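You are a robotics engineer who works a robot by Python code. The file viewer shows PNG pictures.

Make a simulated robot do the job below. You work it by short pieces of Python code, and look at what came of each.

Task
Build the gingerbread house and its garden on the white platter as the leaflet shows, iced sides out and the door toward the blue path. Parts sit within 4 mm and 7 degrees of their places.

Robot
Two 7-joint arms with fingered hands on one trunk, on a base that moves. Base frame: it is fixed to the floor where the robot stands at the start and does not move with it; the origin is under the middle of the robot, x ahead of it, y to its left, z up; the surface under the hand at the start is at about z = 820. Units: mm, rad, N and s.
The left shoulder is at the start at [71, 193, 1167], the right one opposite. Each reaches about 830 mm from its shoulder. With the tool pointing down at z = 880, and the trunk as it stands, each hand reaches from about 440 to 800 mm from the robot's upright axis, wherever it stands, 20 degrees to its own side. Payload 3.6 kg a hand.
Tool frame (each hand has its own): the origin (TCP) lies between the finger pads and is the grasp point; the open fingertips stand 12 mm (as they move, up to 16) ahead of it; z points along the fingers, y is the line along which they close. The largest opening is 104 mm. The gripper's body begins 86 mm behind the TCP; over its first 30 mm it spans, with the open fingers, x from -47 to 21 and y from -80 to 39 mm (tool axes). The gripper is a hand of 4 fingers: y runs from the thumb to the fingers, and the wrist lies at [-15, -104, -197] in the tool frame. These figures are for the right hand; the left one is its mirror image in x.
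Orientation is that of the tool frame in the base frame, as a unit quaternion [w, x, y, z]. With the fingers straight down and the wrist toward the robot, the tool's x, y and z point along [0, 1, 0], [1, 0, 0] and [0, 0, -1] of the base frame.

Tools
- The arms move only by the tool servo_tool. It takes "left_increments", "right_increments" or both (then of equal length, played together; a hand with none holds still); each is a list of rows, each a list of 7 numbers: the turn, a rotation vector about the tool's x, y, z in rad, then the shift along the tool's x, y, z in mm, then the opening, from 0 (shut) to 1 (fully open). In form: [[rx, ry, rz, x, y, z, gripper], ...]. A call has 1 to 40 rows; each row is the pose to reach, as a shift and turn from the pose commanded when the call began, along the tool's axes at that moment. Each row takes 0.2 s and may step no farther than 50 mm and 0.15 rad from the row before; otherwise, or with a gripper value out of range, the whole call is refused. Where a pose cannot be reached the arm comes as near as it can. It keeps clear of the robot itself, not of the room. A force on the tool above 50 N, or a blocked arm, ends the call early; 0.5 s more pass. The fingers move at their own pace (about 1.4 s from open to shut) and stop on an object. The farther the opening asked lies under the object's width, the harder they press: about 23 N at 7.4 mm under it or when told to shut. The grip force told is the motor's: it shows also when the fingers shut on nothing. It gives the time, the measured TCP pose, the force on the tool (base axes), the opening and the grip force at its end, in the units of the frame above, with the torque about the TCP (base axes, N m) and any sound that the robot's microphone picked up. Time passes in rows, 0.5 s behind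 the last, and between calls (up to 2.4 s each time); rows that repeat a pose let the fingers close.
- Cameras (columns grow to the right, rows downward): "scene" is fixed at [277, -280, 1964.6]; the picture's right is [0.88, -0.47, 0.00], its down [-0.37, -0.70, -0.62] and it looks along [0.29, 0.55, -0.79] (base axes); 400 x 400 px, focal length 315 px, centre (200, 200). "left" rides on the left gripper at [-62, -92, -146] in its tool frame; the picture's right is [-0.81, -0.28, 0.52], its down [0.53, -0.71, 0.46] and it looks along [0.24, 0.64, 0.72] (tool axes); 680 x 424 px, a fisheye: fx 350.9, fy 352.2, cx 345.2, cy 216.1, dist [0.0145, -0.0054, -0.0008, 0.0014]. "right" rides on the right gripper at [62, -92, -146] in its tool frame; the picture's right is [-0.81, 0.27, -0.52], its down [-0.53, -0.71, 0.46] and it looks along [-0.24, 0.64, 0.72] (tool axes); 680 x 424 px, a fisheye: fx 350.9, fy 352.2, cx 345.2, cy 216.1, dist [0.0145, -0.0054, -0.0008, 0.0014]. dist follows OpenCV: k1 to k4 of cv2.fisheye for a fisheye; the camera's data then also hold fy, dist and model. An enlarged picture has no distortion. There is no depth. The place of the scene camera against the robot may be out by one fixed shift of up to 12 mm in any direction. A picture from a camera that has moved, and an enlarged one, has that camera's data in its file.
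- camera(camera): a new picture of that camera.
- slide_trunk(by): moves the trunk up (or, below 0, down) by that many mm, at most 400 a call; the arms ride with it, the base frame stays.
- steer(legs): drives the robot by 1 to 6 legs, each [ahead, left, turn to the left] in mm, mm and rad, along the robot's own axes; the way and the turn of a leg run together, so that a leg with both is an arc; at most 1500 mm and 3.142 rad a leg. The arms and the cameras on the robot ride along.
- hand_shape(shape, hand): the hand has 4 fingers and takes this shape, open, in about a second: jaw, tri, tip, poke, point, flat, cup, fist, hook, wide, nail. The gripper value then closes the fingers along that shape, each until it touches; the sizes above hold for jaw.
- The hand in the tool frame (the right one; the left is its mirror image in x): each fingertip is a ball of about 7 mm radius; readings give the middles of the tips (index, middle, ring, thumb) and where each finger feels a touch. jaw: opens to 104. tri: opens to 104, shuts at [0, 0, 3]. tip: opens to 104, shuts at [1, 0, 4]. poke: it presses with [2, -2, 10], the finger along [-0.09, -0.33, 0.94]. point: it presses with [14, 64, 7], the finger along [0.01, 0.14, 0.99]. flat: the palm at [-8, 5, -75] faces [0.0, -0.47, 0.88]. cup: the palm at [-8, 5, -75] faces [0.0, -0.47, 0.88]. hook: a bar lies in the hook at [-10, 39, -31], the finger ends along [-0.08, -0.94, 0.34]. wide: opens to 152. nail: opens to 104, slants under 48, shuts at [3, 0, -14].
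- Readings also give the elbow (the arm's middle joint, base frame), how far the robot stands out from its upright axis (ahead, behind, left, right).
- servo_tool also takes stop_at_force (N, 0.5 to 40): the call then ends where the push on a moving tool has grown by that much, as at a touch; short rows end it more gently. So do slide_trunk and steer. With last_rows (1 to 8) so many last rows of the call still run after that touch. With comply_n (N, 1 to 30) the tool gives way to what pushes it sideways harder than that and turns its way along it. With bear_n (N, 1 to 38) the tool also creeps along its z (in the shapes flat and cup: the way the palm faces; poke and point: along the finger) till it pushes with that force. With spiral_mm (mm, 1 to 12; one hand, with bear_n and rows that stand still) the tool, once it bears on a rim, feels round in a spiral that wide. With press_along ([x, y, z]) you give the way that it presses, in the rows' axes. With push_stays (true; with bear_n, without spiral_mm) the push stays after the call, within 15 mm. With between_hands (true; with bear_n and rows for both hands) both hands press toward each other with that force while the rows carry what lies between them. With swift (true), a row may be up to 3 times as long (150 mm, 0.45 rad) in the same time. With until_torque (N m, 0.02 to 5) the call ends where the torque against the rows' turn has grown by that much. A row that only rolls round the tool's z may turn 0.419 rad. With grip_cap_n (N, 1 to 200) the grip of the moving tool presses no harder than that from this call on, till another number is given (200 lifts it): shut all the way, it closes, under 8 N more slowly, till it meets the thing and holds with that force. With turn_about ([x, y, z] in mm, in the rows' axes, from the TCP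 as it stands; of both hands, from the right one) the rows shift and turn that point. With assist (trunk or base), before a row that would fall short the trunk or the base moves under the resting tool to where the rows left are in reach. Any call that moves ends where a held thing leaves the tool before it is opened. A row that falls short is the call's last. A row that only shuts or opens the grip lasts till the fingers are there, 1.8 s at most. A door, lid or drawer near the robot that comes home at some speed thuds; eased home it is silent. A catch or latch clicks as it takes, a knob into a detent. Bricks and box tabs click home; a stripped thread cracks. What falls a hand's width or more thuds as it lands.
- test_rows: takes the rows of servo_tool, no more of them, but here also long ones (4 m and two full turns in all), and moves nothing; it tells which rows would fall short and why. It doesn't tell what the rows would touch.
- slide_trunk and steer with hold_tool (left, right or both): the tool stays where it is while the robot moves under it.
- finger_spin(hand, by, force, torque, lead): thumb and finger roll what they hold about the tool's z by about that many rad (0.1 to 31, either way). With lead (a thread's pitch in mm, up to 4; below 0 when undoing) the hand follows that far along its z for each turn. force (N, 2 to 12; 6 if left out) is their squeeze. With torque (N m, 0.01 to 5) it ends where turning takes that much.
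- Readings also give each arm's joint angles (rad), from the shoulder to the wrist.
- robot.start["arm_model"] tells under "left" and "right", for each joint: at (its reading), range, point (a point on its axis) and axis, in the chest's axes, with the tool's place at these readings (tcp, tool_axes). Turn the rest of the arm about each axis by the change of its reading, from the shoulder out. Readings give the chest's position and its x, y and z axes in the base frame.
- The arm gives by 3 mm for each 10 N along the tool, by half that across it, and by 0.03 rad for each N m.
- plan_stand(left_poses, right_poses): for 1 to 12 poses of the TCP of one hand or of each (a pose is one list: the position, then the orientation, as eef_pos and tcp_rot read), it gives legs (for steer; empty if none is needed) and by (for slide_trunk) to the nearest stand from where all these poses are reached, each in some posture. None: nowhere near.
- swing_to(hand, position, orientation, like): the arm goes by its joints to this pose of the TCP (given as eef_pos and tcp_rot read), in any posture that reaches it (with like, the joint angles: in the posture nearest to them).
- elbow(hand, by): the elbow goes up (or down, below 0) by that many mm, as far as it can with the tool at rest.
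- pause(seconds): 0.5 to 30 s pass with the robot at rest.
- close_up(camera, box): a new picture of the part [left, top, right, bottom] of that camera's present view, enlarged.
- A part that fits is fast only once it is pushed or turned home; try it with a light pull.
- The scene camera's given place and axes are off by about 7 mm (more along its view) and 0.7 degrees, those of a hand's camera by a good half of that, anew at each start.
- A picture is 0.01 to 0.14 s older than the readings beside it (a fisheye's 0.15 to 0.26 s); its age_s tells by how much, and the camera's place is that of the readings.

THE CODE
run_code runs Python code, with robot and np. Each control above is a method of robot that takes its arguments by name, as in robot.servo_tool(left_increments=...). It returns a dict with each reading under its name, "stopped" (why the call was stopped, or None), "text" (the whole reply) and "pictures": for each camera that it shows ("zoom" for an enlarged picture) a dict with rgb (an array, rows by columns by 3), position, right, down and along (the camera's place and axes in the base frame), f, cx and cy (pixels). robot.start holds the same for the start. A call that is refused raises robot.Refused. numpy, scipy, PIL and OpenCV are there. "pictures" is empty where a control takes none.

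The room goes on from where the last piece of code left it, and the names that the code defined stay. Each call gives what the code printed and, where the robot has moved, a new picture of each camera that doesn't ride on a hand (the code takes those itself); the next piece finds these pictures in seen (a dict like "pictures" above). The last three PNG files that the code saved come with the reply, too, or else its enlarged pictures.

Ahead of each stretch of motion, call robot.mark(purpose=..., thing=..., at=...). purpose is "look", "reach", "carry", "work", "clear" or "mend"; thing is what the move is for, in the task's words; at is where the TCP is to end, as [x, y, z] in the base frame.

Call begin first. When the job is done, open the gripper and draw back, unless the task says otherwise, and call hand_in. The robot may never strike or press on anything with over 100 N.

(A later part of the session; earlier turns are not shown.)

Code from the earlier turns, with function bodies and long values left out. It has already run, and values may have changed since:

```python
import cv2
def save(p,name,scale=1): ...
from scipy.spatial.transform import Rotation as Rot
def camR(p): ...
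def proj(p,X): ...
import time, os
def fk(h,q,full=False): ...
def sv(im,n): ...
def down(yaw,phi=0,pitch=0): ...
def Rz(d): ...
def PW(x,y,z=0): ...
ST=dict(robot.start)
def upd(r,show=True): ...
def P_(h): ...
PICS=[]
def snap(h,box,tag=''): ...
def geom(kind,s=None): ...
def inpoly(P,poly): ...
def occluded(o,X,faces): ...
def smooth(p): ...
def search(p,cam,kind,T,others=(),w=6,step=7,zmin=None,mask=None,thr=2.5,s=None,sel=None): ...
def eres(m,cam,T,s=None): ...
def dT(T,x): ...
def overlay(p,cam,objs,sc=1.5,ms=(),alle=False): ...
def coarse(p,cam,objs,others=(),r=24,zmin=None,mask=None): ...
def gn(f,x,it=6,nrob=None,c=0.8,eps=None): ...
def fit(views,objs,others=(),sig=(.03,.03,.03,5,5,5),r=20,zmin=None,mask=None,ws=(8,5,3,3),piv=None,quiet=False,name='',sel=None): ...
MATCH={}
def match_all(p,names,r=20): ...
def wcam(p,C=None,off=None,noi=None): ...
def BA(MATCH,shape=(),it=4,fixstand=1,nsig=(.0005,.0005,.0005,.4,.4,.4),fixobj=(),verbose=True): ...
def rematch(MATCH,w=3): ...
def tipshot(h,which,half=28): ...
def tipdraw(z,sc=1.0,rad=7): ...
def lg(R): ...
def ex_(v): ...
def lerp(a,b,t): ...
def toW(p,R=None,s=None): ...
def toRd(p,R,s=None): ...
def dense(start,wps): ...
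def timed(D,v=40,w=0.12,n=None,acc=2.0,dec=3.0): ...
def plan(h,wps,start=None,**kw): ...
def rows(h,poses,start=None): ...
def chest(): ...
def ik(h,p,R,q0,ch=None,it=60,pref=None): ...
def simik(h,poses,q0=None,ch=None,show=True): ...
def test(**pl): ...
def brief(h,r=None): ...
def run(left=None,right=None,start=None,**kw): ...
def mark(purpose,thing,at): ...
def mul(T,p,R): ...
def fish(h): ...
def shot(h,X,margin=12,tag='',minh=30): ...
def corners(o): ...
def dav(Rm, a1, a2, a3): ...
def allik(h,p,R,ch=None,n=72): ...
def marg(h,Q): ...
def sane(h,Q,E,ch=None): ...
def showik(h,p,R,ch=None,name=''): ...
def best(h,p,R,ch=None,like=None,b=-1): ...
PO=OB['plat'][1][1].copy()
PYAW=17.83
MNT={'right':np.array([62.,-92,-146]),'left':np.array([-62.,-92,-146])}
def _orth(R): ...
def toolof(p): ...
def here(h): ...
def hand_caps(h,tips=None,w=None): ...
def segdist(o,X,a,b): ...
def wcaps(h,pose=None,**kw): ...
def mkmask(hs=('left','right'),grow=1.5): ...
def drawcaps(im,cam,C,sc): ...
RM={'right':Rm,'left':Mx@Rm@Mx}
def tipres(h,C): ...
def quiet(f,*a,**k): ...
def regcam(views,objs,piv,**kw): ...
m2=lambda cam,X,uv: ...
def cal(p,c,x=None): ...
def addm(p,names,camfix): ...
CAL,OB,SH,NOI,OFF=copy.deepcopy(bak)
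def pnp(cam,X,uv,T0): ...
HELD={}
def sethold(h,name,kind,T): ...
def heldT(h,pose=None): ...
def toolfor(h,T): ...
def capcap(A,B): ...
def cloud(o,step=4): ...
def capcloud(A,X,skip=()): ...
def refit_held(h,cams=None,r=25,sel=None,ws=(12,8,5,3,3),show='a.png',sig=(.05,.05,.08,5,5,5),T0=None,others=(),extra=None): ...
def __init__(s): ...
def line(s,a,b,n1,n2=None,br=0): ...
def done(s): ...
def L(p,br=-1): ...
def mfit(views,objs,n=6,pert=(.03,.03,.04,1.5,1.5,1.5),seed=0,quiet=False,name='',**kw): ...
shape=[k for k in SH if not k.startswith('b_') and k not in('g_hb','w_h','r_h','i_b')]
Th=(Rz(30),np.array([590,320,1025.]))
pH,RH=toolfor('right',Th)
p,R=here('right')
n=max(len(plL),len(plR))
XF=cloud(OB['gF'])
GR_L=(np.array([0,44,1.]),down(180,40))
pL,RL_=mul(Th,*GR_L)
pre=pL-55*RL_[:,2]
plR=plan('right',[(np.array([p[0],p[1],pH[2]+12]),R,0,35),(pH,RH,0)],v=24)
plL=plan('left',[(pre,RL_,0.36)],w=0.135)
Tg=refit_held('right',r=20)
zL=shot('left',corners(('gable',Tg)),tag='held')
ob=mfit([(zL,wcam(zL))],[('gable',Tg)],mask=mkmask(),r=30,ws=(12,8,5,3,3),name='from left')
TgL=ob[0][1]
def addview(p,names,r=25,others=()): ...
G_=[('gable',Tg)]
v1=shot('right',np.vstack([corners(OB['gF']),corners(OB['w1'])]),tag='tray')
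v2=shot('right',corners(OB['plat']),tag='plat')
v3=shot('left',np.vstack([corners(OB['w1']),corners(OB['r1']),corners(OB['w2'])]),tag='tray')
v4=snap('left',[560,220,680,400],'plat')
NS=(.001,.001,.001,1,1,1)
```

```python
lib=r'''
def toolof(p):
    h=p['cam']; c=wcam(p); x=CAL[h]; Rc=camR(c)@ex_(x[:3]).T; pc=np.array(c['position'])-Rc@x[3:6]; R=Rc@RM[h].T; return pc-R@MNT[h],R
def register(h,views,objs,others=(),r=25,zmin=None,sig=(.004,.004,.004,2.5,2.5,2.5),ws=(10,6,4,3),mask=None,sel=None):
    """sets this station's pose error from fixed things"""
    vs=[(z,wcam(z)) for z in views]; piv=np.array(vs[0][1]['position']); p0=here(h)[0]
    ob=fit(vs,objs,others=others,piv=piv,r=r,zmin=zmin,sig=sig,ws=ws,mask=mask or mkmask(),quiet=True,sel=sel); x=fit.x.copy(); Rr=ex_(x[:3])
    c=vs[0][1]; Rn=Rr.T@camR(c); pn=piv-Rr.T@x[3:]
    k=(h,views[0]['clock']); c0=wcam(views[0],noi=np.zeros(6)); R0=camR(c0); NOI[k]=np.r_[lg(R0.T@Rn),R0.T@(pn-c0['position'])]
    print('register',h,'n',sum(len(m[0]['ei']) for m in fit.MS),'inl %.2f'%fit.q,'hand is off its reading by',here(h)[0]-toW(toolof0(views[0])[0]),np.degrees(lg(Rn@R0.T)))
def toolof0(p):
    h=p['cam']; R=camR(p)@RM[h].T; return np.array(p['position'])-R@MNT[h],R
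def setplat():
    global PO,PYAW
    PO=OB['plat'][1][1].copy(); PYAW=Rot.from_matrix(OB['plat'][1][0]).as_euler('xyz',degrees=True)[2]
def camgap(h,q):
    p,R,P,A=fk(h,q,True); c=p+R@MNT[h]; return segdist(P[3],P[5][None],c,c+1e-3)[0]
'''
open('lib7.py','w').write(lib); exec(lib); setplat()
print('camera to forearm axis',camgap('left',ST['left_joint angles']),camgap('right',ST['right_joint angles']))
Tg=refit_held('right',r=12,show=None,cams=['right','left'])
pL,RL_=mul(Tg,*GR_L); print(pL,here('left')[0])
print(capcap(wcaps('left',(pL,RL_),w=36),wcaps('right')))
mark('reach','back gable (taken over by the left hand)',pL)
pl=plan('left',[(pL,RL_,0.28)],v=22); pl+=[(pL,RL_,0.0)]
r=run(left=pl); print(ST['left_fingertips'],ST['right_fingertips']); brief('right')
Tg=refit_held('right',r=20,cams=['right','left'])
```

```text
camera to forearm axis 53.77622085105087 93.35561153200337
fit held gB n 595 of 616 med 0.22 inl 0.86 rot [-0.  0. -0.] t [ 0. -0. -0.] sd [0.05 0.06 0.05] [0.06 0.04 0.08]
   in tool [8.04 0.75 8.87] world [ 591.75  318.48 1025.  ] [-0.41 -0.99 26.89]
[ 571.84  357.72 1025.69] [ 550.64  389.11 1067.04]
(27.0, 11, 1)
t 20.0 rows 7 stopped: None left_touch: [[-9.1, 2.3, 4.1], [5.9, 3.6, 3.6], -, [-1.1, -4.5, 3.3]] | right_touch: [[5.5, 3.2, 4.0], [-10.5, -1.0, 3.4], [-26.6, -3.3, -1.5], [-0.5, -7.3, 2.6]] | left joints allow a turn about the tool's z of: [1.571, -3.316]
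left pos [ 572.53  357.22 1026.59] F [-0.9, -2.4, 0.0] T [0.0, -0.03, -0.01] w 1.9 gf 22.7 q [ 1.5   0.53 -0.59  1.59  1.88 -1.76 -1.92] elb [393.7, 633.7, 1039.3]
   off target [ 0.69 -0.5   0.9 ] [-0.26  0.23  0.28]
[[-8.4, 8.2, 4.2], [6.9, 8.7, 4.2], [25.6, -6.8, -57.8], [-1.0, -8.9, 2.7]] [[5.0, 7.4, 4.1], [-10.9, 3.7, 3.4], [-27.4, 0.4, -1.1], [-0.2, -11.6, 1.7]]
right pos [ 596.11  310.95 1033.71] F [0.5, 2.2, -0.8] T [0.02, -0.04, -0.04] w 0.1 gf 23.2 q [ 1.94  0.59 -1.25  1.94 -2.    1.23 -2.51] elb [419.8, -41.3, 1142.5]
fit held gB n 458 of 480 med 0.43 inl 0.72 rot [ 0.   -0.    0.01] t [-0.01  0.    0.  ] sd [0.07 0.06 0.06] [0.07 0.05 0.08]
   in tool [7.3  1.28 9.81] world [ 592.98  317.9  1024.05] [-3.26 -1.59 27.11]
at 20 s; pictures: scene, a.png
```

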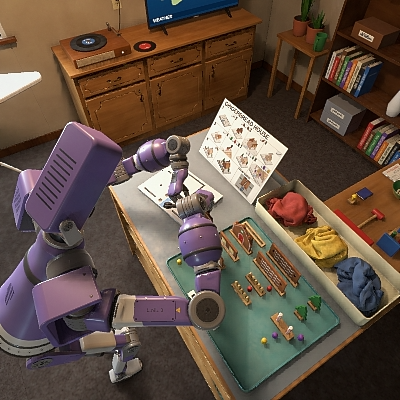

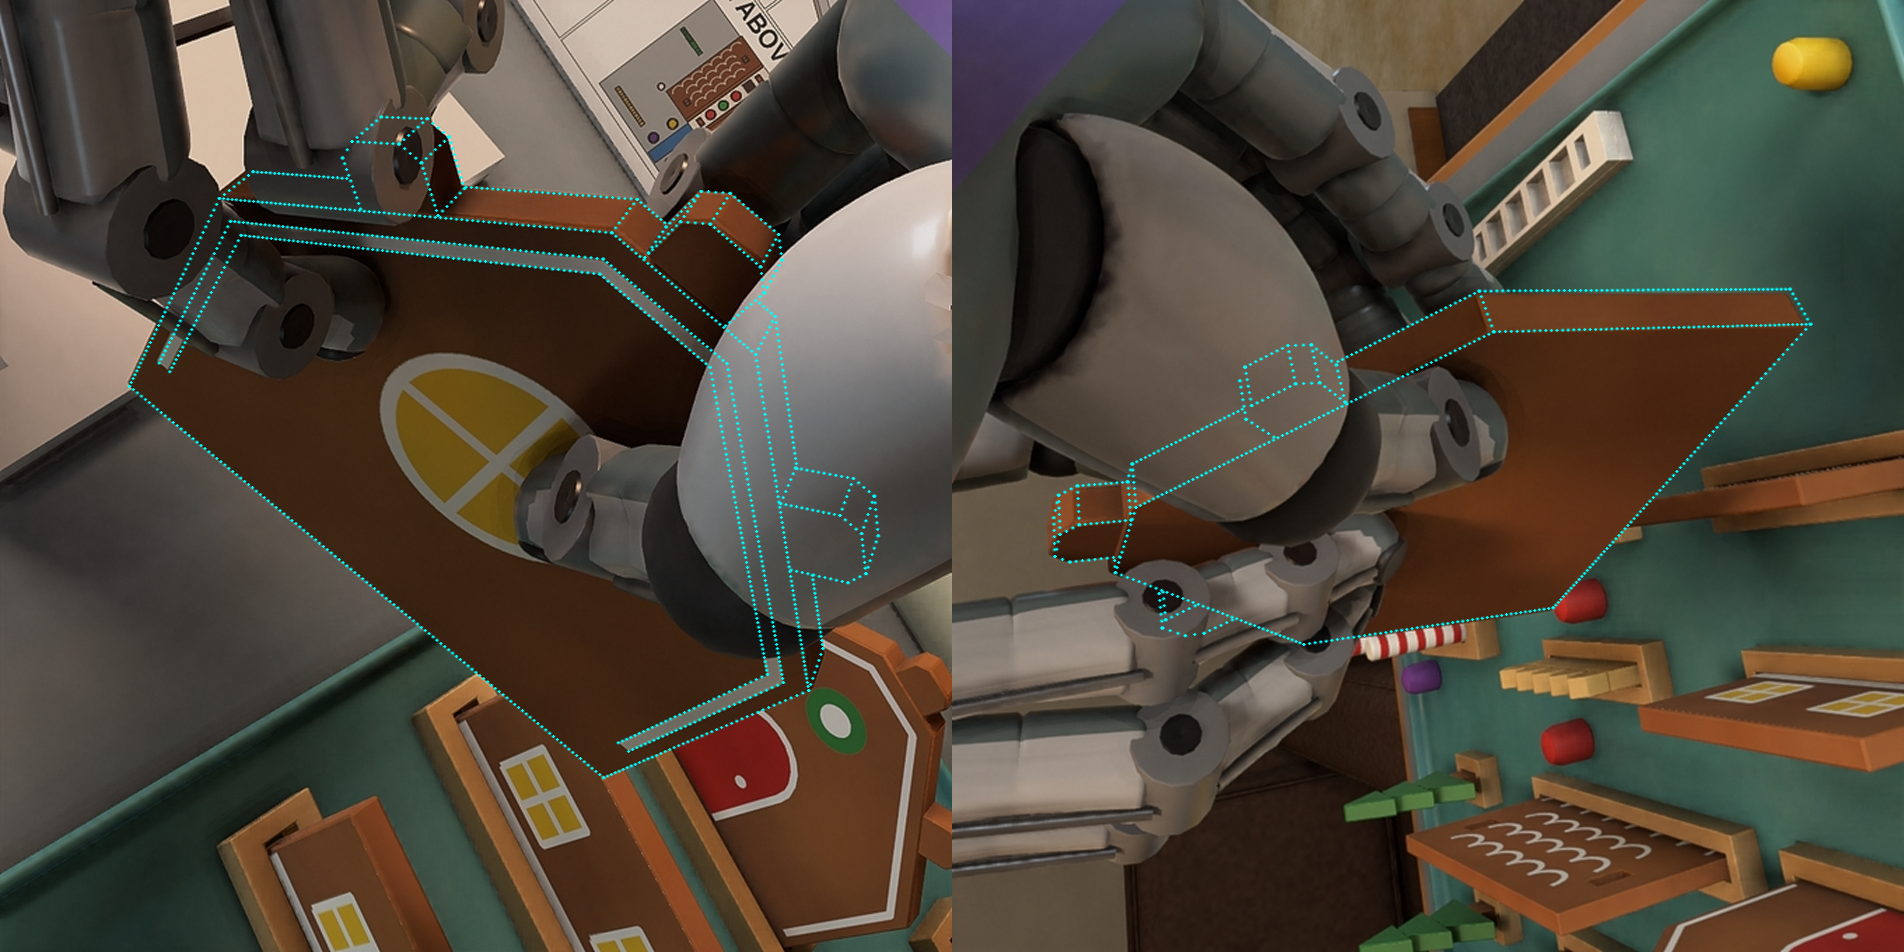

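```python
sethold('left','gB','gable',Tg); HELD.pop('right')
p,R=here('right'); park=np.array([540,60,1090.])
pl=[(p,R,0.3),(p,R,0.3)]+plan('right',[(p-R[:,0]*45-R[:,2]*55,R,0.33,25),(park,down(15),0.4)],start=(p,R,0.3))
simik('right',pl)
print(min(capcap(wcaps('left'),wcaps('right',q,w=104*q[2])) for q in pl),min(capcloud(wcaps('right',q,w=104*q[2]),cloud(('gable',Tg))) for q in pl))
mark('clear','back gable (right hand lets go)',park)
r=run(right=pl); brief('left'); print(ST['left_fingertips'],ST.get('left_touch'))
Tg=refit_held('left',r=25,cams=['left'])
```

```text
right n 12 err 0.0 0.000 margin 0.34 step 0.11 elbow z>=1155 q [ 2.2   1.28 -1.29  2.17 -1.69  1.37 -2.49] elbow [ 261. -184. 1190.] wrist [ 443.   19. 1287.] ext 332
(24.5, 11, 2) (6.1, 11, [607.0, 281.0, 1061.0])
t 23.8 rows 12 stopped: None left_touch: [[-9.7, 2.9, 2.2], [10.9, 3.9, 3.3], -, [-0.3, -5.1, 3.3]] | right joints allow a turn about the tool's z of: [4.712, -0.349]
right pos [ 540.63   61.53 1090.53] F [-0.1, -0.8, -0.1] T [0.03, 0.02, 0.01] w 39.5 gf 0.1 q [ 1.99  1.25 -1.04  2.17 -1.72  1.44 -2.5 ] elb [269.5, -181.2, 1172.3]
   off target [0.63 1.53 0.53] [ 0.06 -0.03  0.53]
left pos [ 572.52  357.2  1026.3 ] F [0.3, -0.3, 0.5] T [0.04, 0.0, -0.04] w 1.3 gf 22.8 q [ 1.5   0.53 -0.59  1.59  1.88 -1.76 -1.92] elb [393.7, 633.7, 1039.3]
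[[-10.8, 7.7, 3.3], [10.4, 6.2, 4.3], [24.1, -4.3, -67.1], [0.3, -9.8, 3.2]] [[-9.7, 2.9, 2.2], [10.9, 3.9, 3.3], None, [-0.3, -5.1, 3.3]]
fit held gB n 186 of 189 med 0.27 inl 0.90 rot [-0.01 -0.   -0.  ] t [-0.    0.03  0.02] sd [0.17 0.09 0.1 ] [0.06 0.36 0.21]
   in tool [31.84 -1.31 31.98] world [ 594.28  317.81 1022.64] [-0.73 -2.54 28.7 ]
at 24 s; pictures: scene, a.png
```

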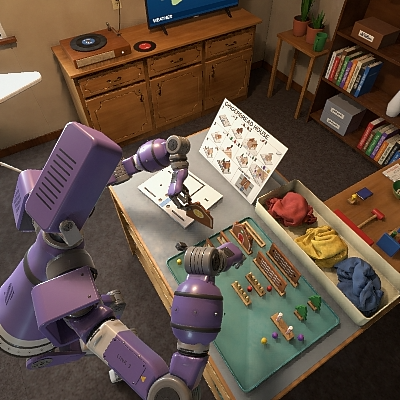

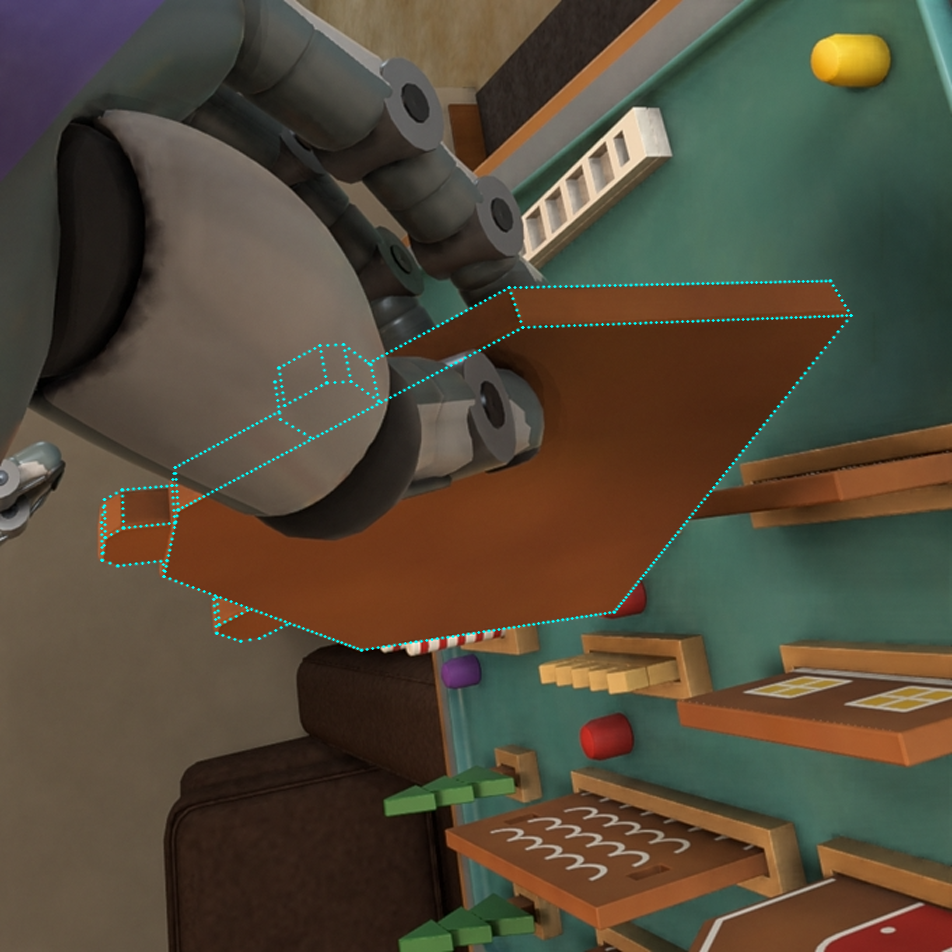

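```python
setplat()
def PT_(x,y,z,yaw): return (Rz(PYAW+yaw),PW(x,y,z))
Tgoal=lambda dz: PT_(SH['p_gx'],0,SH['g_hb']+dz,180)
p1,R1=toolfor('left',(Rz(115),np.array([665,500,1000.]))); p2,R2=toolfor('left',Tgoal(55)); p3,R3=toolfor('left',Tgoal(10))
pl=plan('left',[(p1,R1,0,80),(p2,R2,0,30),(p3,R3,0)],w=0.13)
q=simik('left',pl); test(left=pl); print(camgap('left',q))
mark('carry','back gable',p3)
r=run(left=pl); print(ST['left_fingertips'])
def look_place(h,Tg,show='a.png',extra=(),r=20,cams=None):
    """register the hand on the platter, refit what it holds; prints the error in the goal's axes"""
    name,kind,_=HELD[h]; oth=[(kind,heldT(h))]+[OB[n] for n in extra]
    v=shot(h,[PW(x,y) for x in(-70,76) for y in(-135,135)],tag='plat'); v2=shot(h,corners((kind,Tg)),tag='plat')
    register(h,[v,v2],[OB['plat']],others=oth,r=r)
    T=refit_held(h,r=r,show=show,others=[OB[n] for n in extra],extra=[OB['plat']]+[OB[n] for n in extra],cams=cams,sel=look_place.sel)
    print('ERR pos',(T[1]-Tg[1])@Tg[0],'rot',np.degrees(lg(Tg[0].T@T[0]))); return T
look_place.sel=None
T=look_place('left',Tgoal(10))
```

```text
left n 26 err 0.0 0.000 margin 0.28 step 0.18 elbow z>=1048 q [ 1.67  0.38 -1.13  1.13  0.18 -1.66  0.61] elbow [ 427.  584. 1062.] wrist [ 673.  430. 1074.] ext 538
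every row is in reach
93.36843630344399
t 29.3 rows 26 stopped: None left_touch: [[-7.2, 3.7, 3.1], [9.7, 2.6, 3.8], -, [0.1, -4.5, 2.8]] | left joints allow a turn about the tool's z of: [1.222, -0.873]
left pos [748.36 566.54 918.03] F [-0.9, 0.3, 1.1] T [-0.03, -0.02, 0.01] w 2.4 gf 23.0 q [ 1.48  0.25 -0.7   1.15 -0.2  -1.66  0.36] elb [415.3, 547.9, 1016.1]
   off target [ 2.13 -4.51  1.17] [-0.01 -0.08 -0.63]
[[-7.1, 8.6, 2.5], [10.4, 5.9, 3.3], [24.1, -4.3, -67.1], [0.3, -9.8, 3.2]]
register left n 631 inl 0.99 hand is off its reading by [0.25 0.65 4.13] [-0.03  0.14  0.21]
fit held gB n 99 of 202 med 0.30 inl 0.74 rot [-0.05  0.05 -0.03] t [-0.01  0.43 -0.06] sd [0.27 0.15 0.16] [0.1  0.65 0.19]
   in tool [36.57 -7.12 37.89] world [727.76 615.71 916.21] [   1.62    0.73 -164.23]
ERR pos [ 4.09 -3.2   3.59] rot [ 1.63  0.71 -1.86]
at 29 s; pictures: scene, a.png
```

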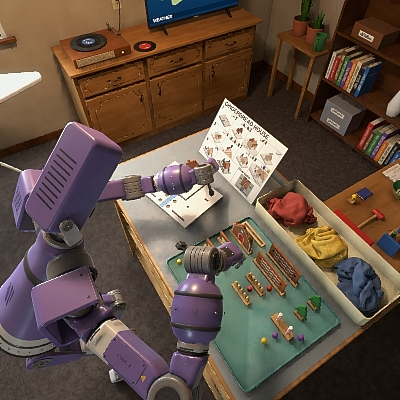

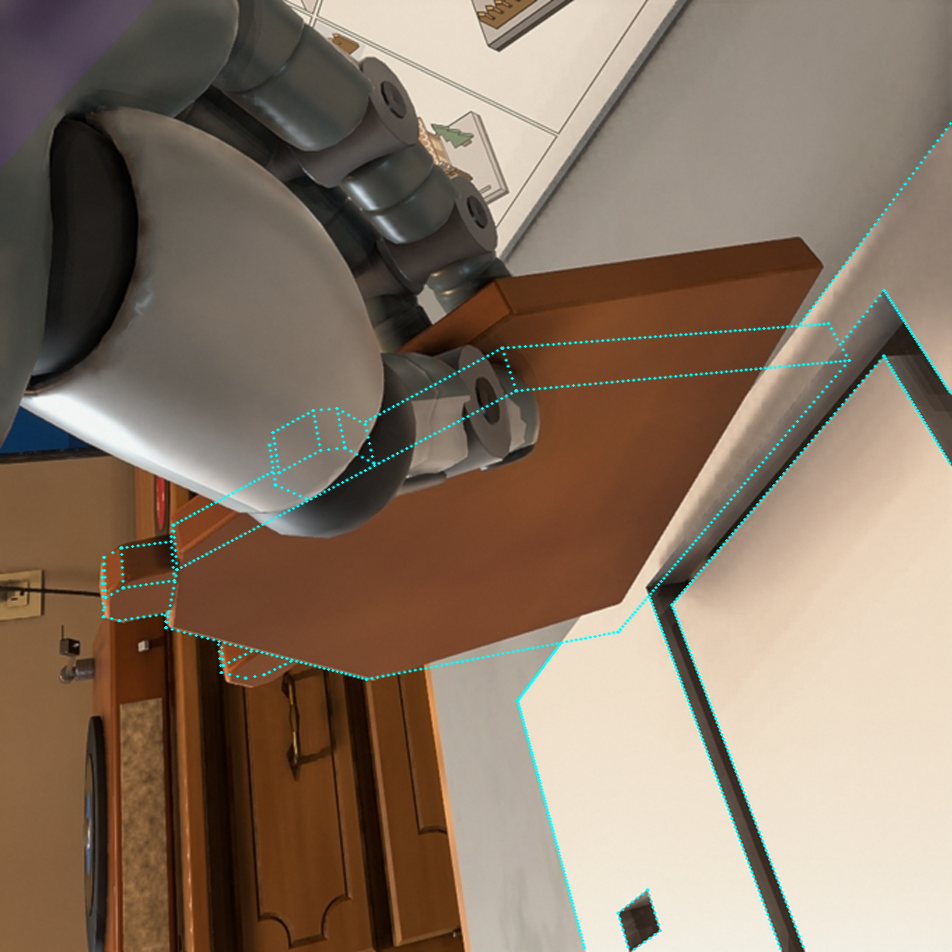

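```python
lib=r'''
def gsearch(views,kind,T0,piv,rs=12,ts=2.0,n=2500,mask=None,others=(),keep=3,sel=None,seed=0):
    rng=np.random.default_rng(seed); D=[]
    for p,cam in views:
        m=search(p,cam,kind,T0,others=others,w=1,step=10,mask=mask,thr=-1,sel=sel); g=geom(kind); o=np.array(cam['position']); Xs=[];Ds=[]
        E=g.E@T0[0].T+T0[1]
        for i,e in enumerate(E):
            if ((g.N[i]@T0[0].T)@(o-e.mean(0))).max()<0 or(sel and not sel(g.E[i])): continue
            k=max(1,int(np.linalg.norm(e[1]-e[0])/4)); Xs.append(e[0]+((np.arange(k)+.5)/k)[:,None]*(e[1]-e[0])); Ds.append(np.tile((e[1]-e[0])/np.linalg.norm(e[1]-e[0]),(k,1)))
        X=np.vstack(Xs);Dd=np.vstack(Ds); faces=[np.array(f)@T[0].T+T[1] for k,T in[(kind,T0)]+list(others) for f in geom(k).F]
        ok=~occluded(o,X,faces)
        if mask: ok&=~mask(cam,X,None)
        if ok.sum()<5: continue
        X,Dd=X[ok],Dd[ok]; sub=rng.permutation(len(X))[:160]; G_=[]
        for sg in(6,2.5):
            im=cv2.GaussianBlur(np.log(smooth(p)+12),(0,0),sg); G_.append((cv2.Sobel(im,cv2.CV_32F,1,0)*sg,cv2.Sobel(im,cv2.CV_32F,0,1)*sg))
        D.append((cam,X[sub]-piv,Dd[sub],G_))
    def score(x,l):
        Rr=Rot.from_rotvec(x[:,:3]).as_matrix(); s=0
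        for cam,X,Dd,G_ in D:
            Y=np.einsum('nij,mj->nmi',Rr,X)+piv+x[:,None,3:]; Y2=Y+np.einsum('nij,mj->nmi',Rr,Dd)
            u=proj(cam,Y.reshape(-1,3)).reshape(len(x),-1,2); d=proj(cam,Y2.reshape(-1,3)).reshape(len(x),-1,2)-u; d/=np.linalg.norm(d,axis=2,keepdims=True)+1e-9
            u=(u-.5).astype(np.float32); gx=cv2.remap(G_[l][0],u[...,0],u[...,1],cv2.INTER_LINEAR); gy=cv2.remap(G_[l][1],u[...,0],u[...,1],cv2.INTER_LINEAR)
            a=np.linalg.norm(-gx*d[...,1:]+gy*d[...,:1],axis=2); b=np.linalg.norm(gx*d[...,:1]+gy*d[...,1:],axis=2); s=s+np.sqrt(np.clip(a-1.5*b,0,1.2)).sum(1)
        return s
    sg=np.array([np.radians(rs)/2]*3+[ts]*3); x=rng.normal(size=(n,6))*sg; x[0]=0; s=score(x,0)
    for k,(f,l) in enumerate([(.35,0),(.2,0),(.12,0),(.07,1),(.04,1)]):
        top=x[np.argsort(-s)[:40]]; x=np.vstack([top,np.repeat(top,25,0)+rng.normal(size=(1000,6))*sg*f]); s=score(x,l)
    out=[]
    for i in np.argsort(-s)[:300]:
        if all(np.linalg.norm((x[i]-y)/sg)>.35 for y in out): out.append(x[i])
        if len(out)==keep: break
    return [(ex_(y[:3])@T0[0],ex_(y[:3])@(T0[1]-piv)+piv+y[3:]) for y in out]
def refit_held(h,cams=None,r=0,sel=None,show='a.png',sig=(.05,.05,.08,4,4,4),T0=None,others=(),extra=None,rs=12,ts=1.5,views=None):
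    name,kind,_=HELD[h]; T0=heldT(h) if T0 is None else T0; mk=mkmask(); vs=[]
    for c in(cams or [h]):
        z=shot(c,corners((kind,T0)),tag='held',margin=22 if c!='scene' else 5,minh=20); vs.append((z,wcam(z)))
    best=None
    for T in gsearch(vs,kind,T0,here(h)[0],rs=rs,ts=ts,mask=mk,others=others,sel=sel)+[T0]:
        try: ob=fit(vs,[(kind,T)],mask=mk,r=0,ws=(8,5,3),quiet=True,sel=sel,sig=sig,others=others)
        except Exception: continue
        if best is None or fit.score>best[0]: best=(fit.score,ob)
    ob=mfit(vs,best[1],n=3,pert=(.012,.012,.012,.6,.6,.6),mask=mk,r=0,ws=(6,4,3),name='held '+name,sel=sel,sig=sig,others=others); T=ob[0][1]; old=HELD[h][2]; sethold(h,name,kind,T)
    print('   in tool',HELD[h][2][1],'turned in hand by',np.degrees(lg(HELD[h][2][0]@old[0].T)),'world',T[1],Rot.from_matrix(T[0]).as_euler('xyz',degrees=True))
    if show: sv(np.hstack([cv2.resize(overlay(z,c,ob+list(extra or []),1.4*680/z['rgb'].shape[0]),(952,952)) for z,c in vs]),show)
    return T
'''
open('lib8.py','w').write(lib); exec(lib)
sethold_prev=(RL_,)  # restore the last good hold
k_=[p for p in PICS if p['cam']=='left' and p['clock']==23.8][0]; pp,RRr=toolof(k_); HELD['left']=('gB','gable',(RRr.T@Tg[0],RRr.T@(Tg[1]-pp)))
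t0=time.time(); T=look_place('left',Tgoal(10),cams=['left','scene']); print(time.time()-t0)
```

```text
register left n 644 inl 0.99 hand is off its reading by [0.36 0.71 4.08] [-0.04  0.19  0.23]
fit held gB n 268 of 287 med 0.32 inl 0.77 rot [-0.04  0.02  0.02] t [ 0.02  0.15 -0.01] sd [0.15 0.08 0.1 ] [0.07 0.27 0.12]
   in tool [30.85 -4.8  31.54] turned in hand by [-2.84 -0.72 -7.92] world [732.34 608.23 917.46] [   1.33    7.06 -158.45]
ERR pos [1.99 5.31 4.84] rot [1.09 7.1  3.85]
13.48186469078064
at 29 s; pictures: a.png
```

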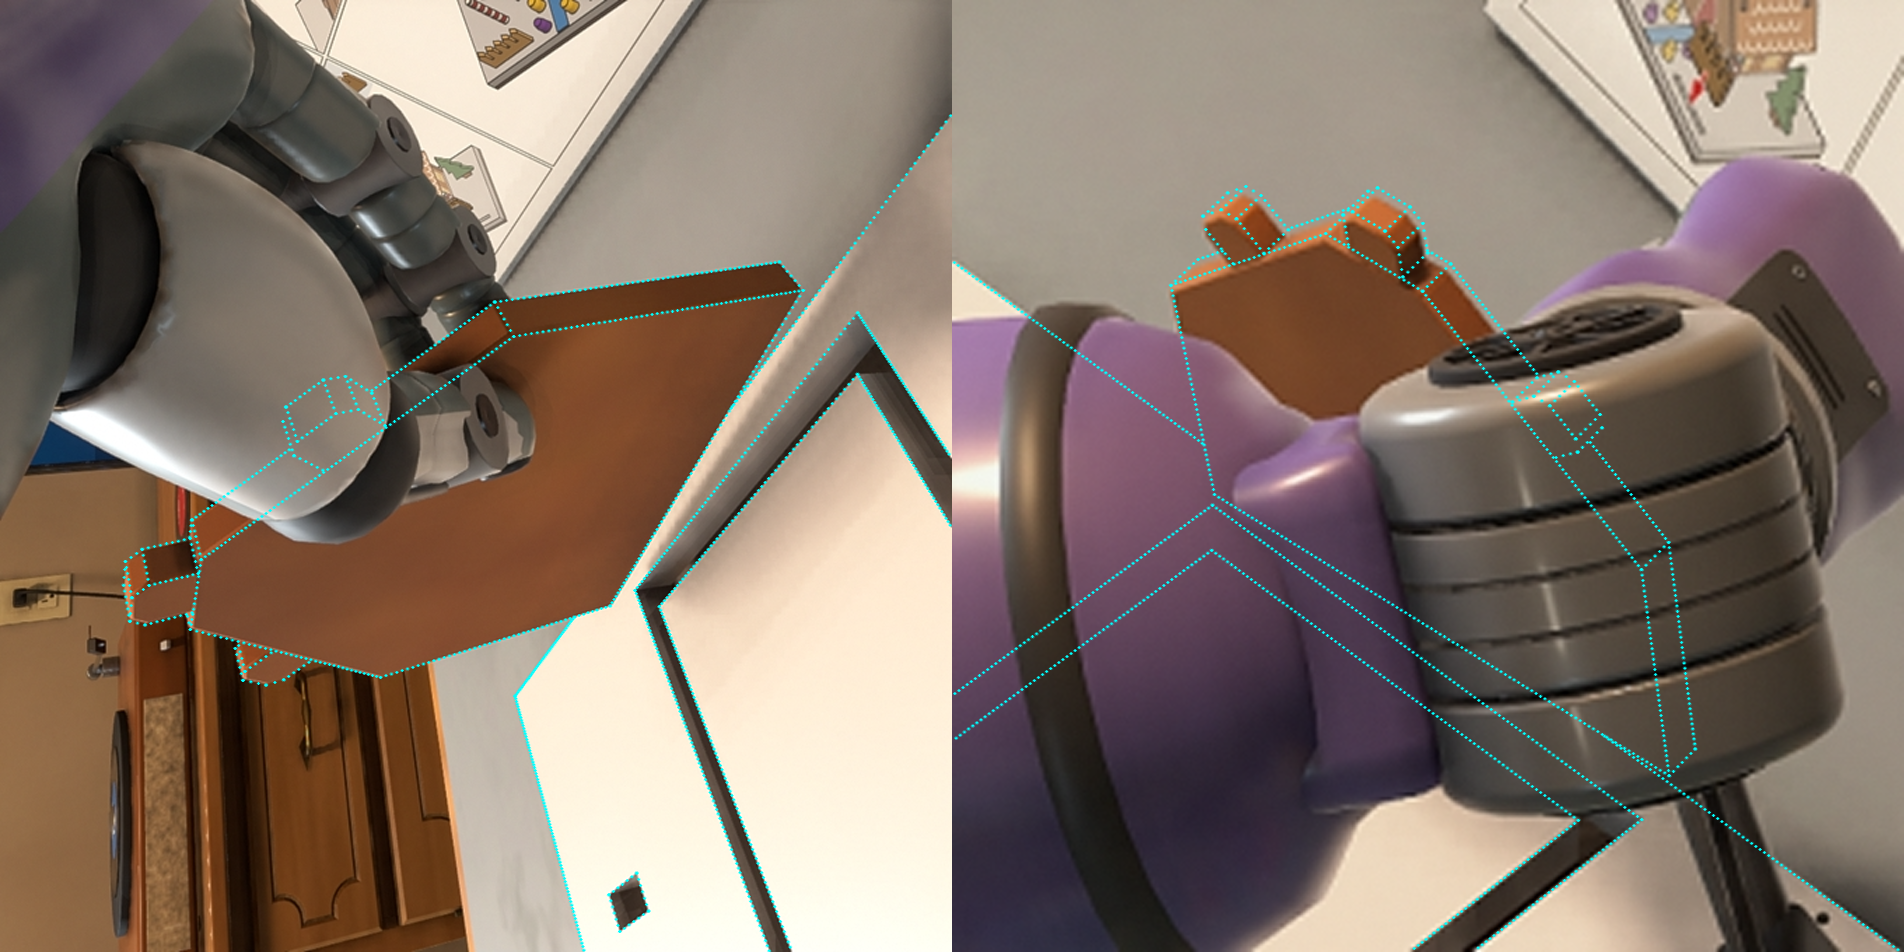

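```python
zz=[p for p in PICS if p['cam']=='right' and p['clock']==16.7 and p['tag']=='held'][0]
T0=(Rz(26.9)@ex_(np.radians([-.45,-1,0])),np.array([591.75,318.48,1025.]))
ob=mfit([(zz,wcam(zz))],[('gable',T0)],r=10,sel=lambda e:e[:,2].max()>-55,mask=lambda c,X,uv: proj(c,X)[:,0]>470,name='x')
m=search(zz,wcam(zz),'gable',ob[0][1],w=8,sel=lambda e:e[:,2].max()<-55 and e[:,0].max()<0)
for hb in(64,64.4,64.8,65.2):
    s=dict(SH,g_hb=hb); print(hb,np.median(eres(m,wcam(zz),ob[0][1],s)))
SH['g_hb']=64.7
T=look_place('left',Tgoal(10),cams=['left'])
zs=shot('scene',corners(('gable',T)),margin=5,minh=20)
msk=lambda c,X,uv: (X@np.array([0,1,0])<T[1][1]-15)|(X[:,2]<T[1][2]-15)
ob=fit([(zs,wcam(zs))],[('gable',T)],mask=msk,r=14,sig=(1e-4,1e-4,1e-4,3,3,3),name='scene only')
zs2=shot('scene',[PW(x,y) for x in(-160,0) for y in(-160,60)],margin=3); fit([(zs2,wcam(zs2))],[OB['plat']],r=5,sig=(1e-4,1e-4,1e-2,3,3,.01),name='plat'); 
sv(overlay(zs,wcam(zs),ob,2.4),'b.png')
```

```text
fit x n 271 of 272 med 0.19 inl 0.93 rot [-0. -0.  0.] t [-0.   -0.    0.01] sd [0.11 0.26 0.17] [0.22 0.16 0.49]
64 2.737573512801401
64.4 2.033302787708924
64.8 1.3307569850471077
65.2 0.6299297754629558
register left n 658 inl 0.99 hand is off its reading by [0.35 0.72 4.08] [-0.03  0.19  0.24]
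fit held gB n 218 of 218 med 0.28 inl 0.94 rot [-0.  0. -0.] t [-0.  0.  0.] sd [0.16 0.08 0.09] [0.07 0.29 0.12]
   in tool [30.72 -4.92 31.36] turned in hand by [ 0.08 -0.18  0.16] world [732.28 608.   917.51] [   1.49    6.88 -158.51]
ERR pos [2.12 5.51 5.39] rot [1.26 6.93 3.79]
fit scene only n 68 of 70 med 0.45 inl 0.82 rot [ 0. -0. -0.] t [-0.78 -0.52 -1.14] sd [0.01 0.01 0.01] [0.95 1.9  2.09]
fit plat n 311 of 448 med 0.10 inl 0.95 rot [-0.   -0.   -0.01] t [-0.02  0.01  0.  ] sd [0.01 0.01 0.09] [0.17 0.17 0.01]
at 29 s; pictures: a.png, b.png
```

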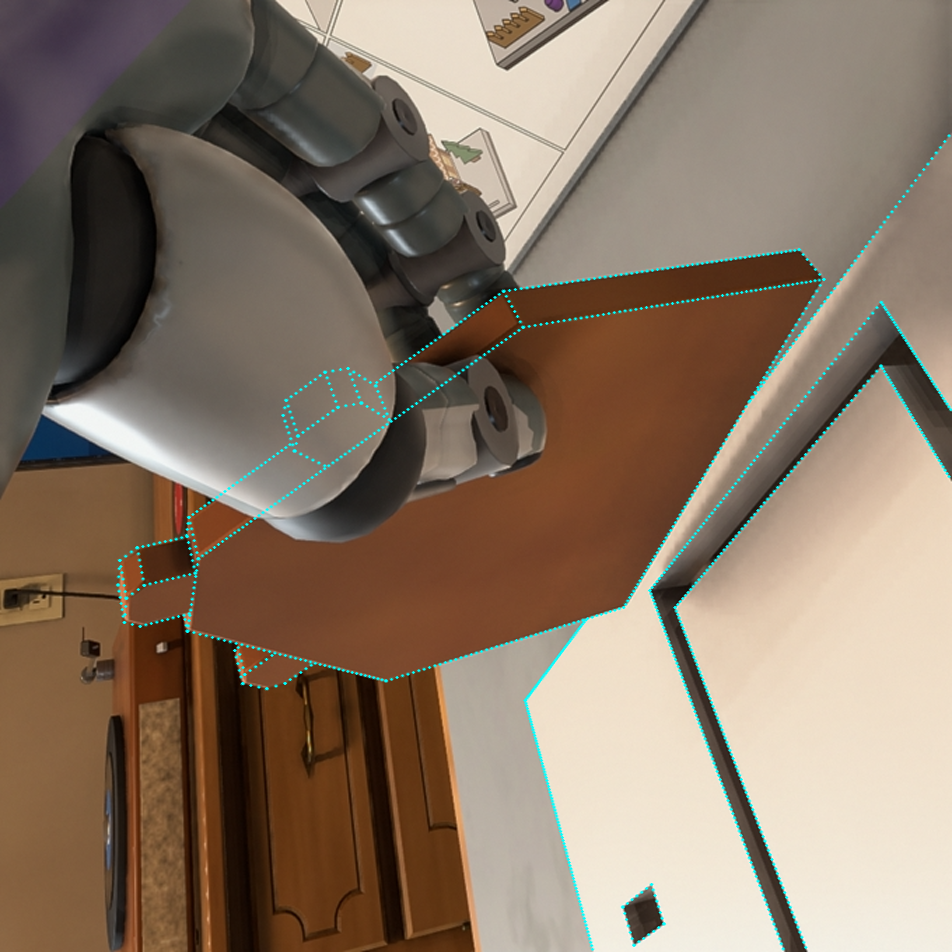

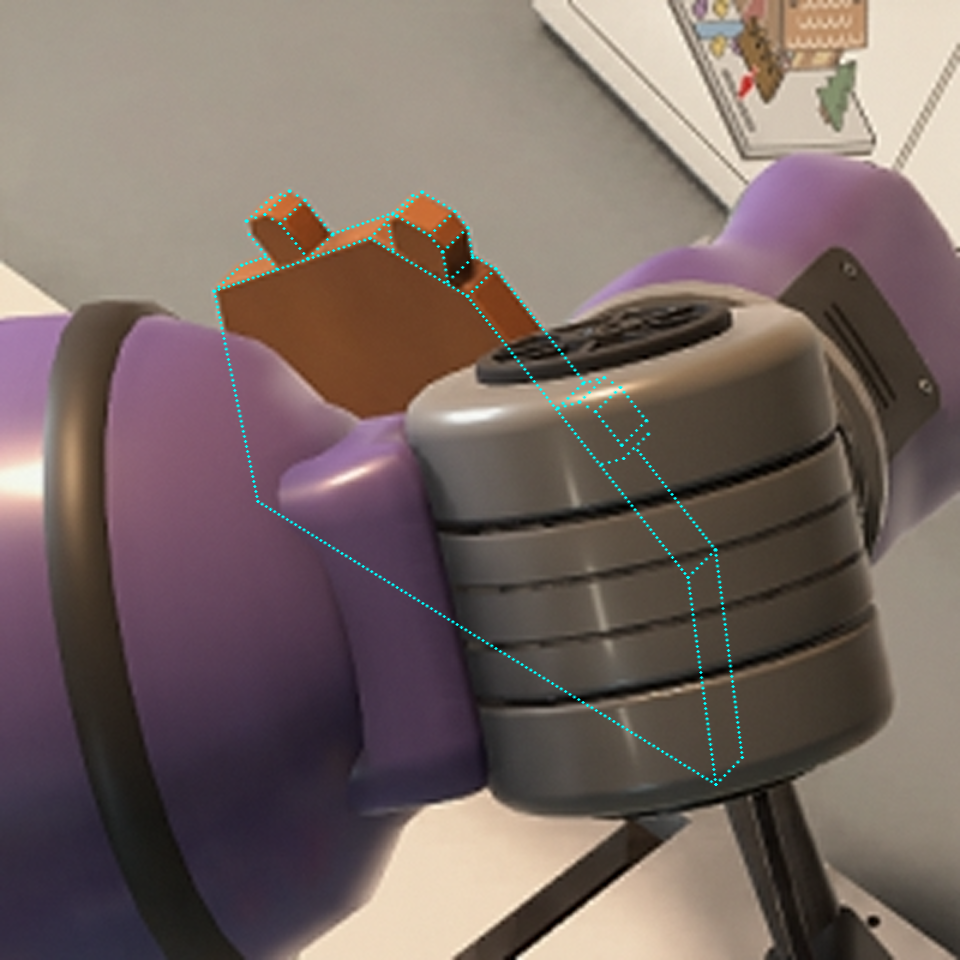

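```python
SH['g_hb']=65.6
T=look_place('left',Tgoal(10),cams=['left'],show=None)
p3,R3=toolfor('left',Tgoal(3.5))
pl=plan('left',[(p3,R3,0)],v=8,w=0.05,acc=1,dec=2)
mark('carry','back gable',p3)
r=run(left=pl); print(ST['left_fingertips'])
T=look_place('left',Tgoal(3.5),cams=['left'])
```

```text
register left n 653 inl 0.99 hand is off its reading by [0.35 0.73 4.06] [-0.03  0.19  0.24]
fit held gB n 217 of 217 med 0.16 inl 0.91 rot [-0. -0.  0.] t [ 0.  0. -0.] sd [0.16 0.08 0.09] [0.07 0.3  0.12]
   in tool [31.41 -4.42 32.09] turned in hand by [ 0.04 -0.02 -0.16] world [732.48 609.1  917.39] [   1.52    6.95 -158.35]
ERR pos [1.59 4.52 4.36] rot [1.28 7.   3.94]
t 30.6 rows 5 stopped: None left_touch: [[-5.7, 4.3, 3.6], [10.0, 2.4, 3.0], -, [0.8, -5.4, 3.9]] | left joints allow a turn about the tool's z of: [1.047, -0.873]
left pos [745.71 573.1  908.62] F [0.1, 1.5, 3.1] T [0.02, -0.06, 0.0] w 1.9 gf 22.6 q [ 1.49  0.25 -0.68  1.1  -0.13 -1.64  0.24] elb [416.7, 551.9, 1017.7]
   off target [-0.73  2.02 -1.42] [ 0.18 -0.39 -0.01]
[[-5.0, 8.4, 3.9], [10.4, 5.9, 3.3], [24.1, -4.3, -67.1], [1.6, -10.1, 2.6]]
register left n 576 inl 1.00 hand is off its reading by [ 0.03 -0.13 -1.76] [ 0.06 -0.51  0.4 ]
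fit held gB n 217 of 218 med 0.17 inl 0.92 rot [ 0.01 -0.01  0.02] t [ 0.02  0.08 -0.01] sd [0.16 0.08 0.09] [0.08 0.31 0.12]
   in tool [32.47 -4.44 32.05] turned in hand by [-0.19  0.38 -0.45] world [731.56 616.47 904.03] [  -0.3     1.4  -161.82]
ERR pos [ 0.24 -2.78 -2.49] rot [-0.31  1.4   0.57]
at 31 s; pictures: scene, a.png
```

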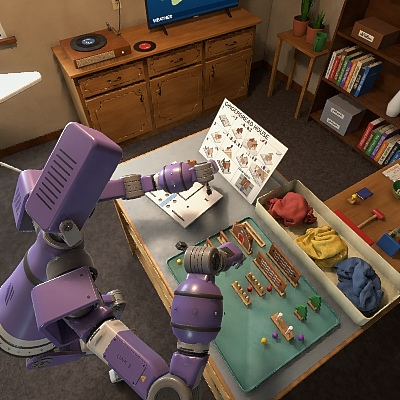

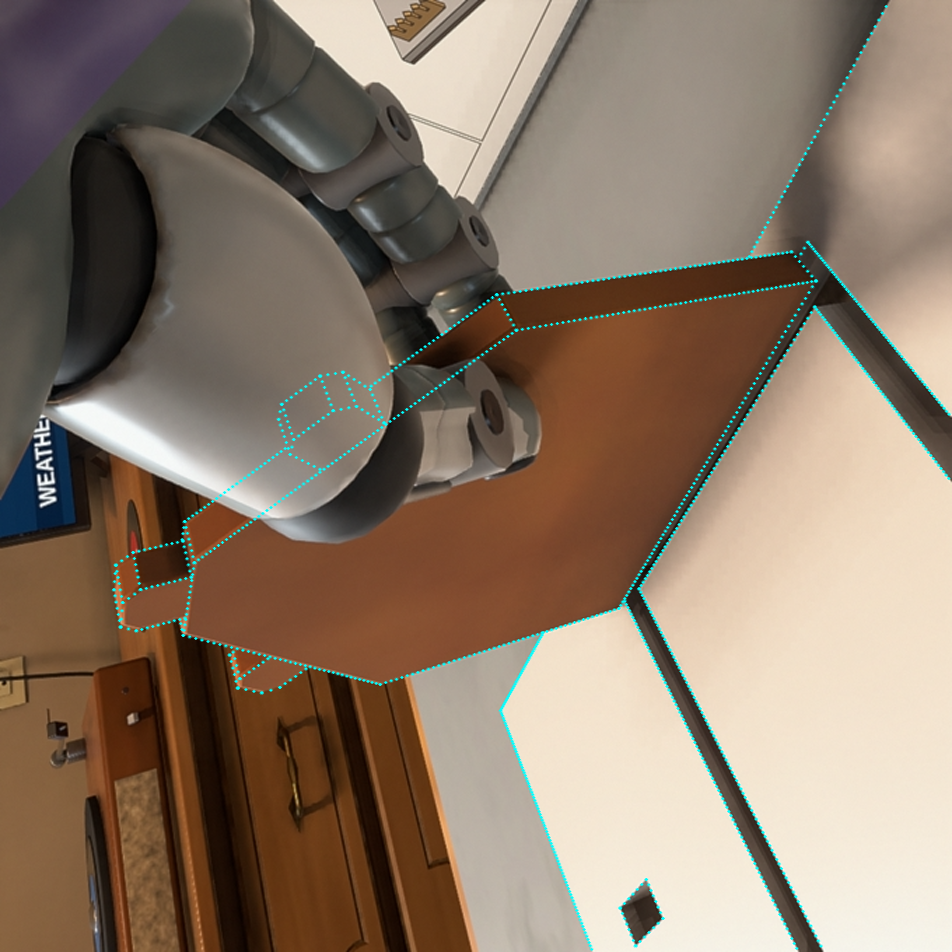

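```python
r=upd(robot.pause(seconds=0.6)); print(ST['clock']); brief('left'); print(ST['left_fingertips'])
T=look_place('left',Tgoal(0),cams=['left'])
print(here('left')[0],P_('left'))
```

```text
31.2
left pos [745.68 573.14 908.55] F [0.5, 1.2, 3.7] T [-0.02, -0.09, 0.02] w 2.0 gf 22.8 q [ 1.49  0.25 -0.68  1.1  -0.13 -1.64  0.24] elb [416.7, 551.9, 1017.7]
[[-5.0, 8.4, 3.9], [10.4, 5.9, 3.3], [24.1, -4.3, -67.1], [1.6, -10.1, 2.6]]
register left n 581 inl 1.00 hand is off its reading by [ 0.12  0.05 -1.96] [-0.03 -0.08 -0.05]
fit held gB n 219 of 221 med 0.17 inl 0.92 rot [ 0. -0. -0.] t [-0. -0.  0.] sd [0.16 0.08 0.09] [0.08 0.31 0.12]
   in tool [32.53 -4.51 32.16] turned in hand by [-0.22 -0.26 -0.32] world [731.87 616.9  903.71] [  -0.02    1.32 -162.16]
ERR pos [-0.19 -3.1   0.69] rot [-0.02  1.32  0.23]
[745.8  573.19 906.58] [744.8 574.  908.3]
at 31 s; pictures: scene, a.png
```

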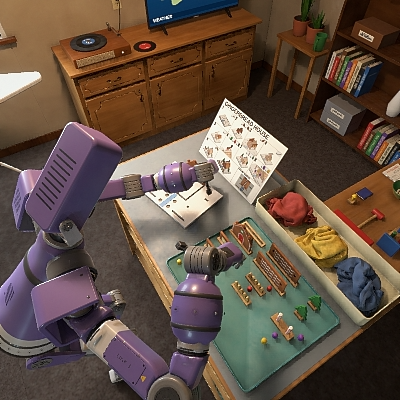

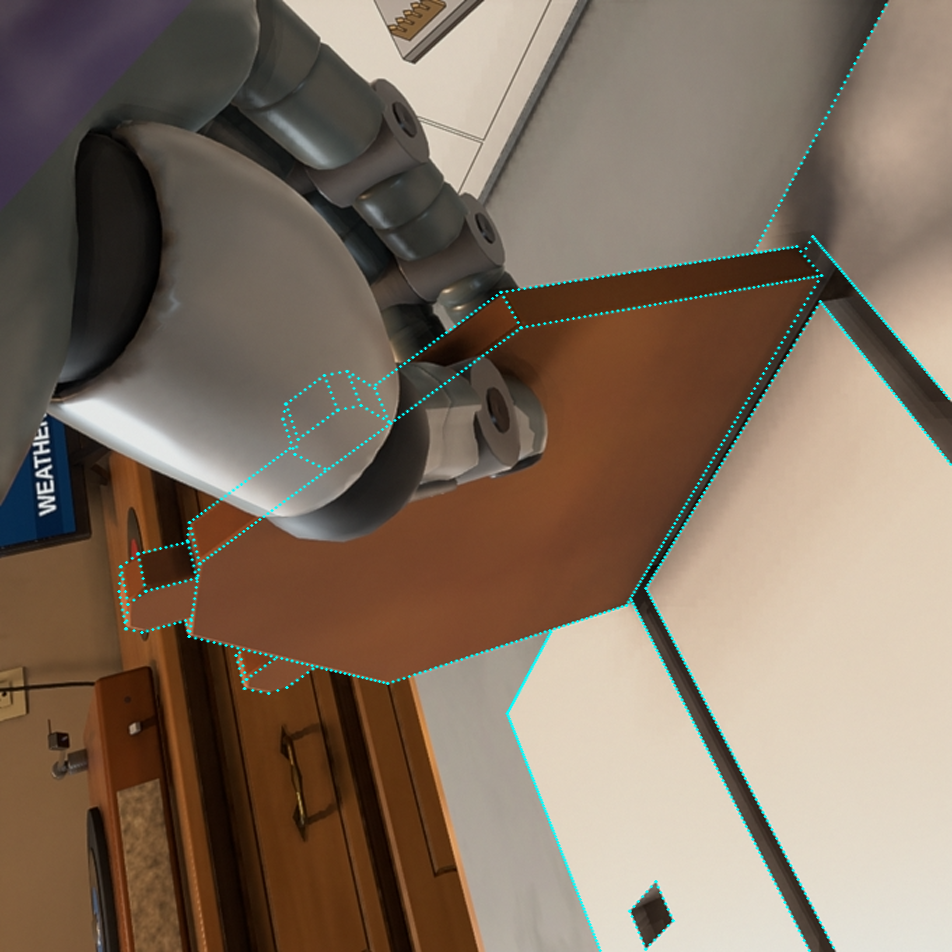

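```python
def hold(pl,n=2): return list(pl)+[pl[-1]]*n
def footerr(T,Tg,pts):
    return np.array([(T[0]@np.array(p,float)+T[1]-(Tg[0]@np.array(p,float)+Tg[1]))@Tg[0] for p in pts])
FG=[(0,-60,-65.6),(0,60,-65.6)]
p,R=here('left'); p3,R3=toolfor('left',Tgoal(3.2))
pl=hold(plan('left',[(p+[0,0,2.2],R,0,1),(p3,R3,0)],v=4,w=0.03,acc=1,dec=1))
r=run(left=pl); print(ST['left_fingertips'])
T=look_place('left',Tgoal(0),cams=['left']); print(footerr(T,Tgoal(0),FG))
```

```text
t 32.2 rows 5 stopped: None left_mean force: [0.03, 0.22, 0.42] | left_touch: [[-6.0, 2.8, 2.4], [10.1, 2.9, 3.0], -, [1.6, -4.9, 3.0]] | right_mean force: [-0.15, -0.25, 0.14] | left joints allow a turn about the tool's z of: [1.047, -0.873]
left pos [746.04 571.88 907.98] F [0.4, 1.1, 0.4] T [0.0, 0.0, -0.02] w 1.9 gf 22.6 q [ 1.51  0.24 -0.68  1.07 -0.12 -1.65  0.23] elb [420.0, 545.8, 1023.3]
   off target [-0.41  1.74 -1.13] [-0.16  0.09  0.28]
[[-5.0, 8.4, 3.9], [9.5, 6.9, 3.0], [24.1, -4.3, -67.1], [2.1, -10.5, 2.8]]
register left n 555 inl 0.97 hand is off its reading by [ 0.27 -1.87 -0.3 ] [ 0.04 -0.04 -0.04]
fit held gB n 202 of 205 med 0.17 inl 0.92 rot [-0.  0. -0.] t [-0.   -0.01  0.01] sd [0.16 0.09 0.09] [0.09 0.31 0.17]
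   in tool [32.88 -3.06 31.74] turned in hand by [1.56 0.19 4.46] world [733.76 613.99 905.09] [  -0.19   -4.15 -164.53]
ERR pos [-1.11  0.25  2.07] rot [-0.27 -4.15 -2.15]
[[ 1.36 -0.11  2.44]
 [ 5.89 -0.19  2.04]]
at 32 s; pictures: scene, a.png
```

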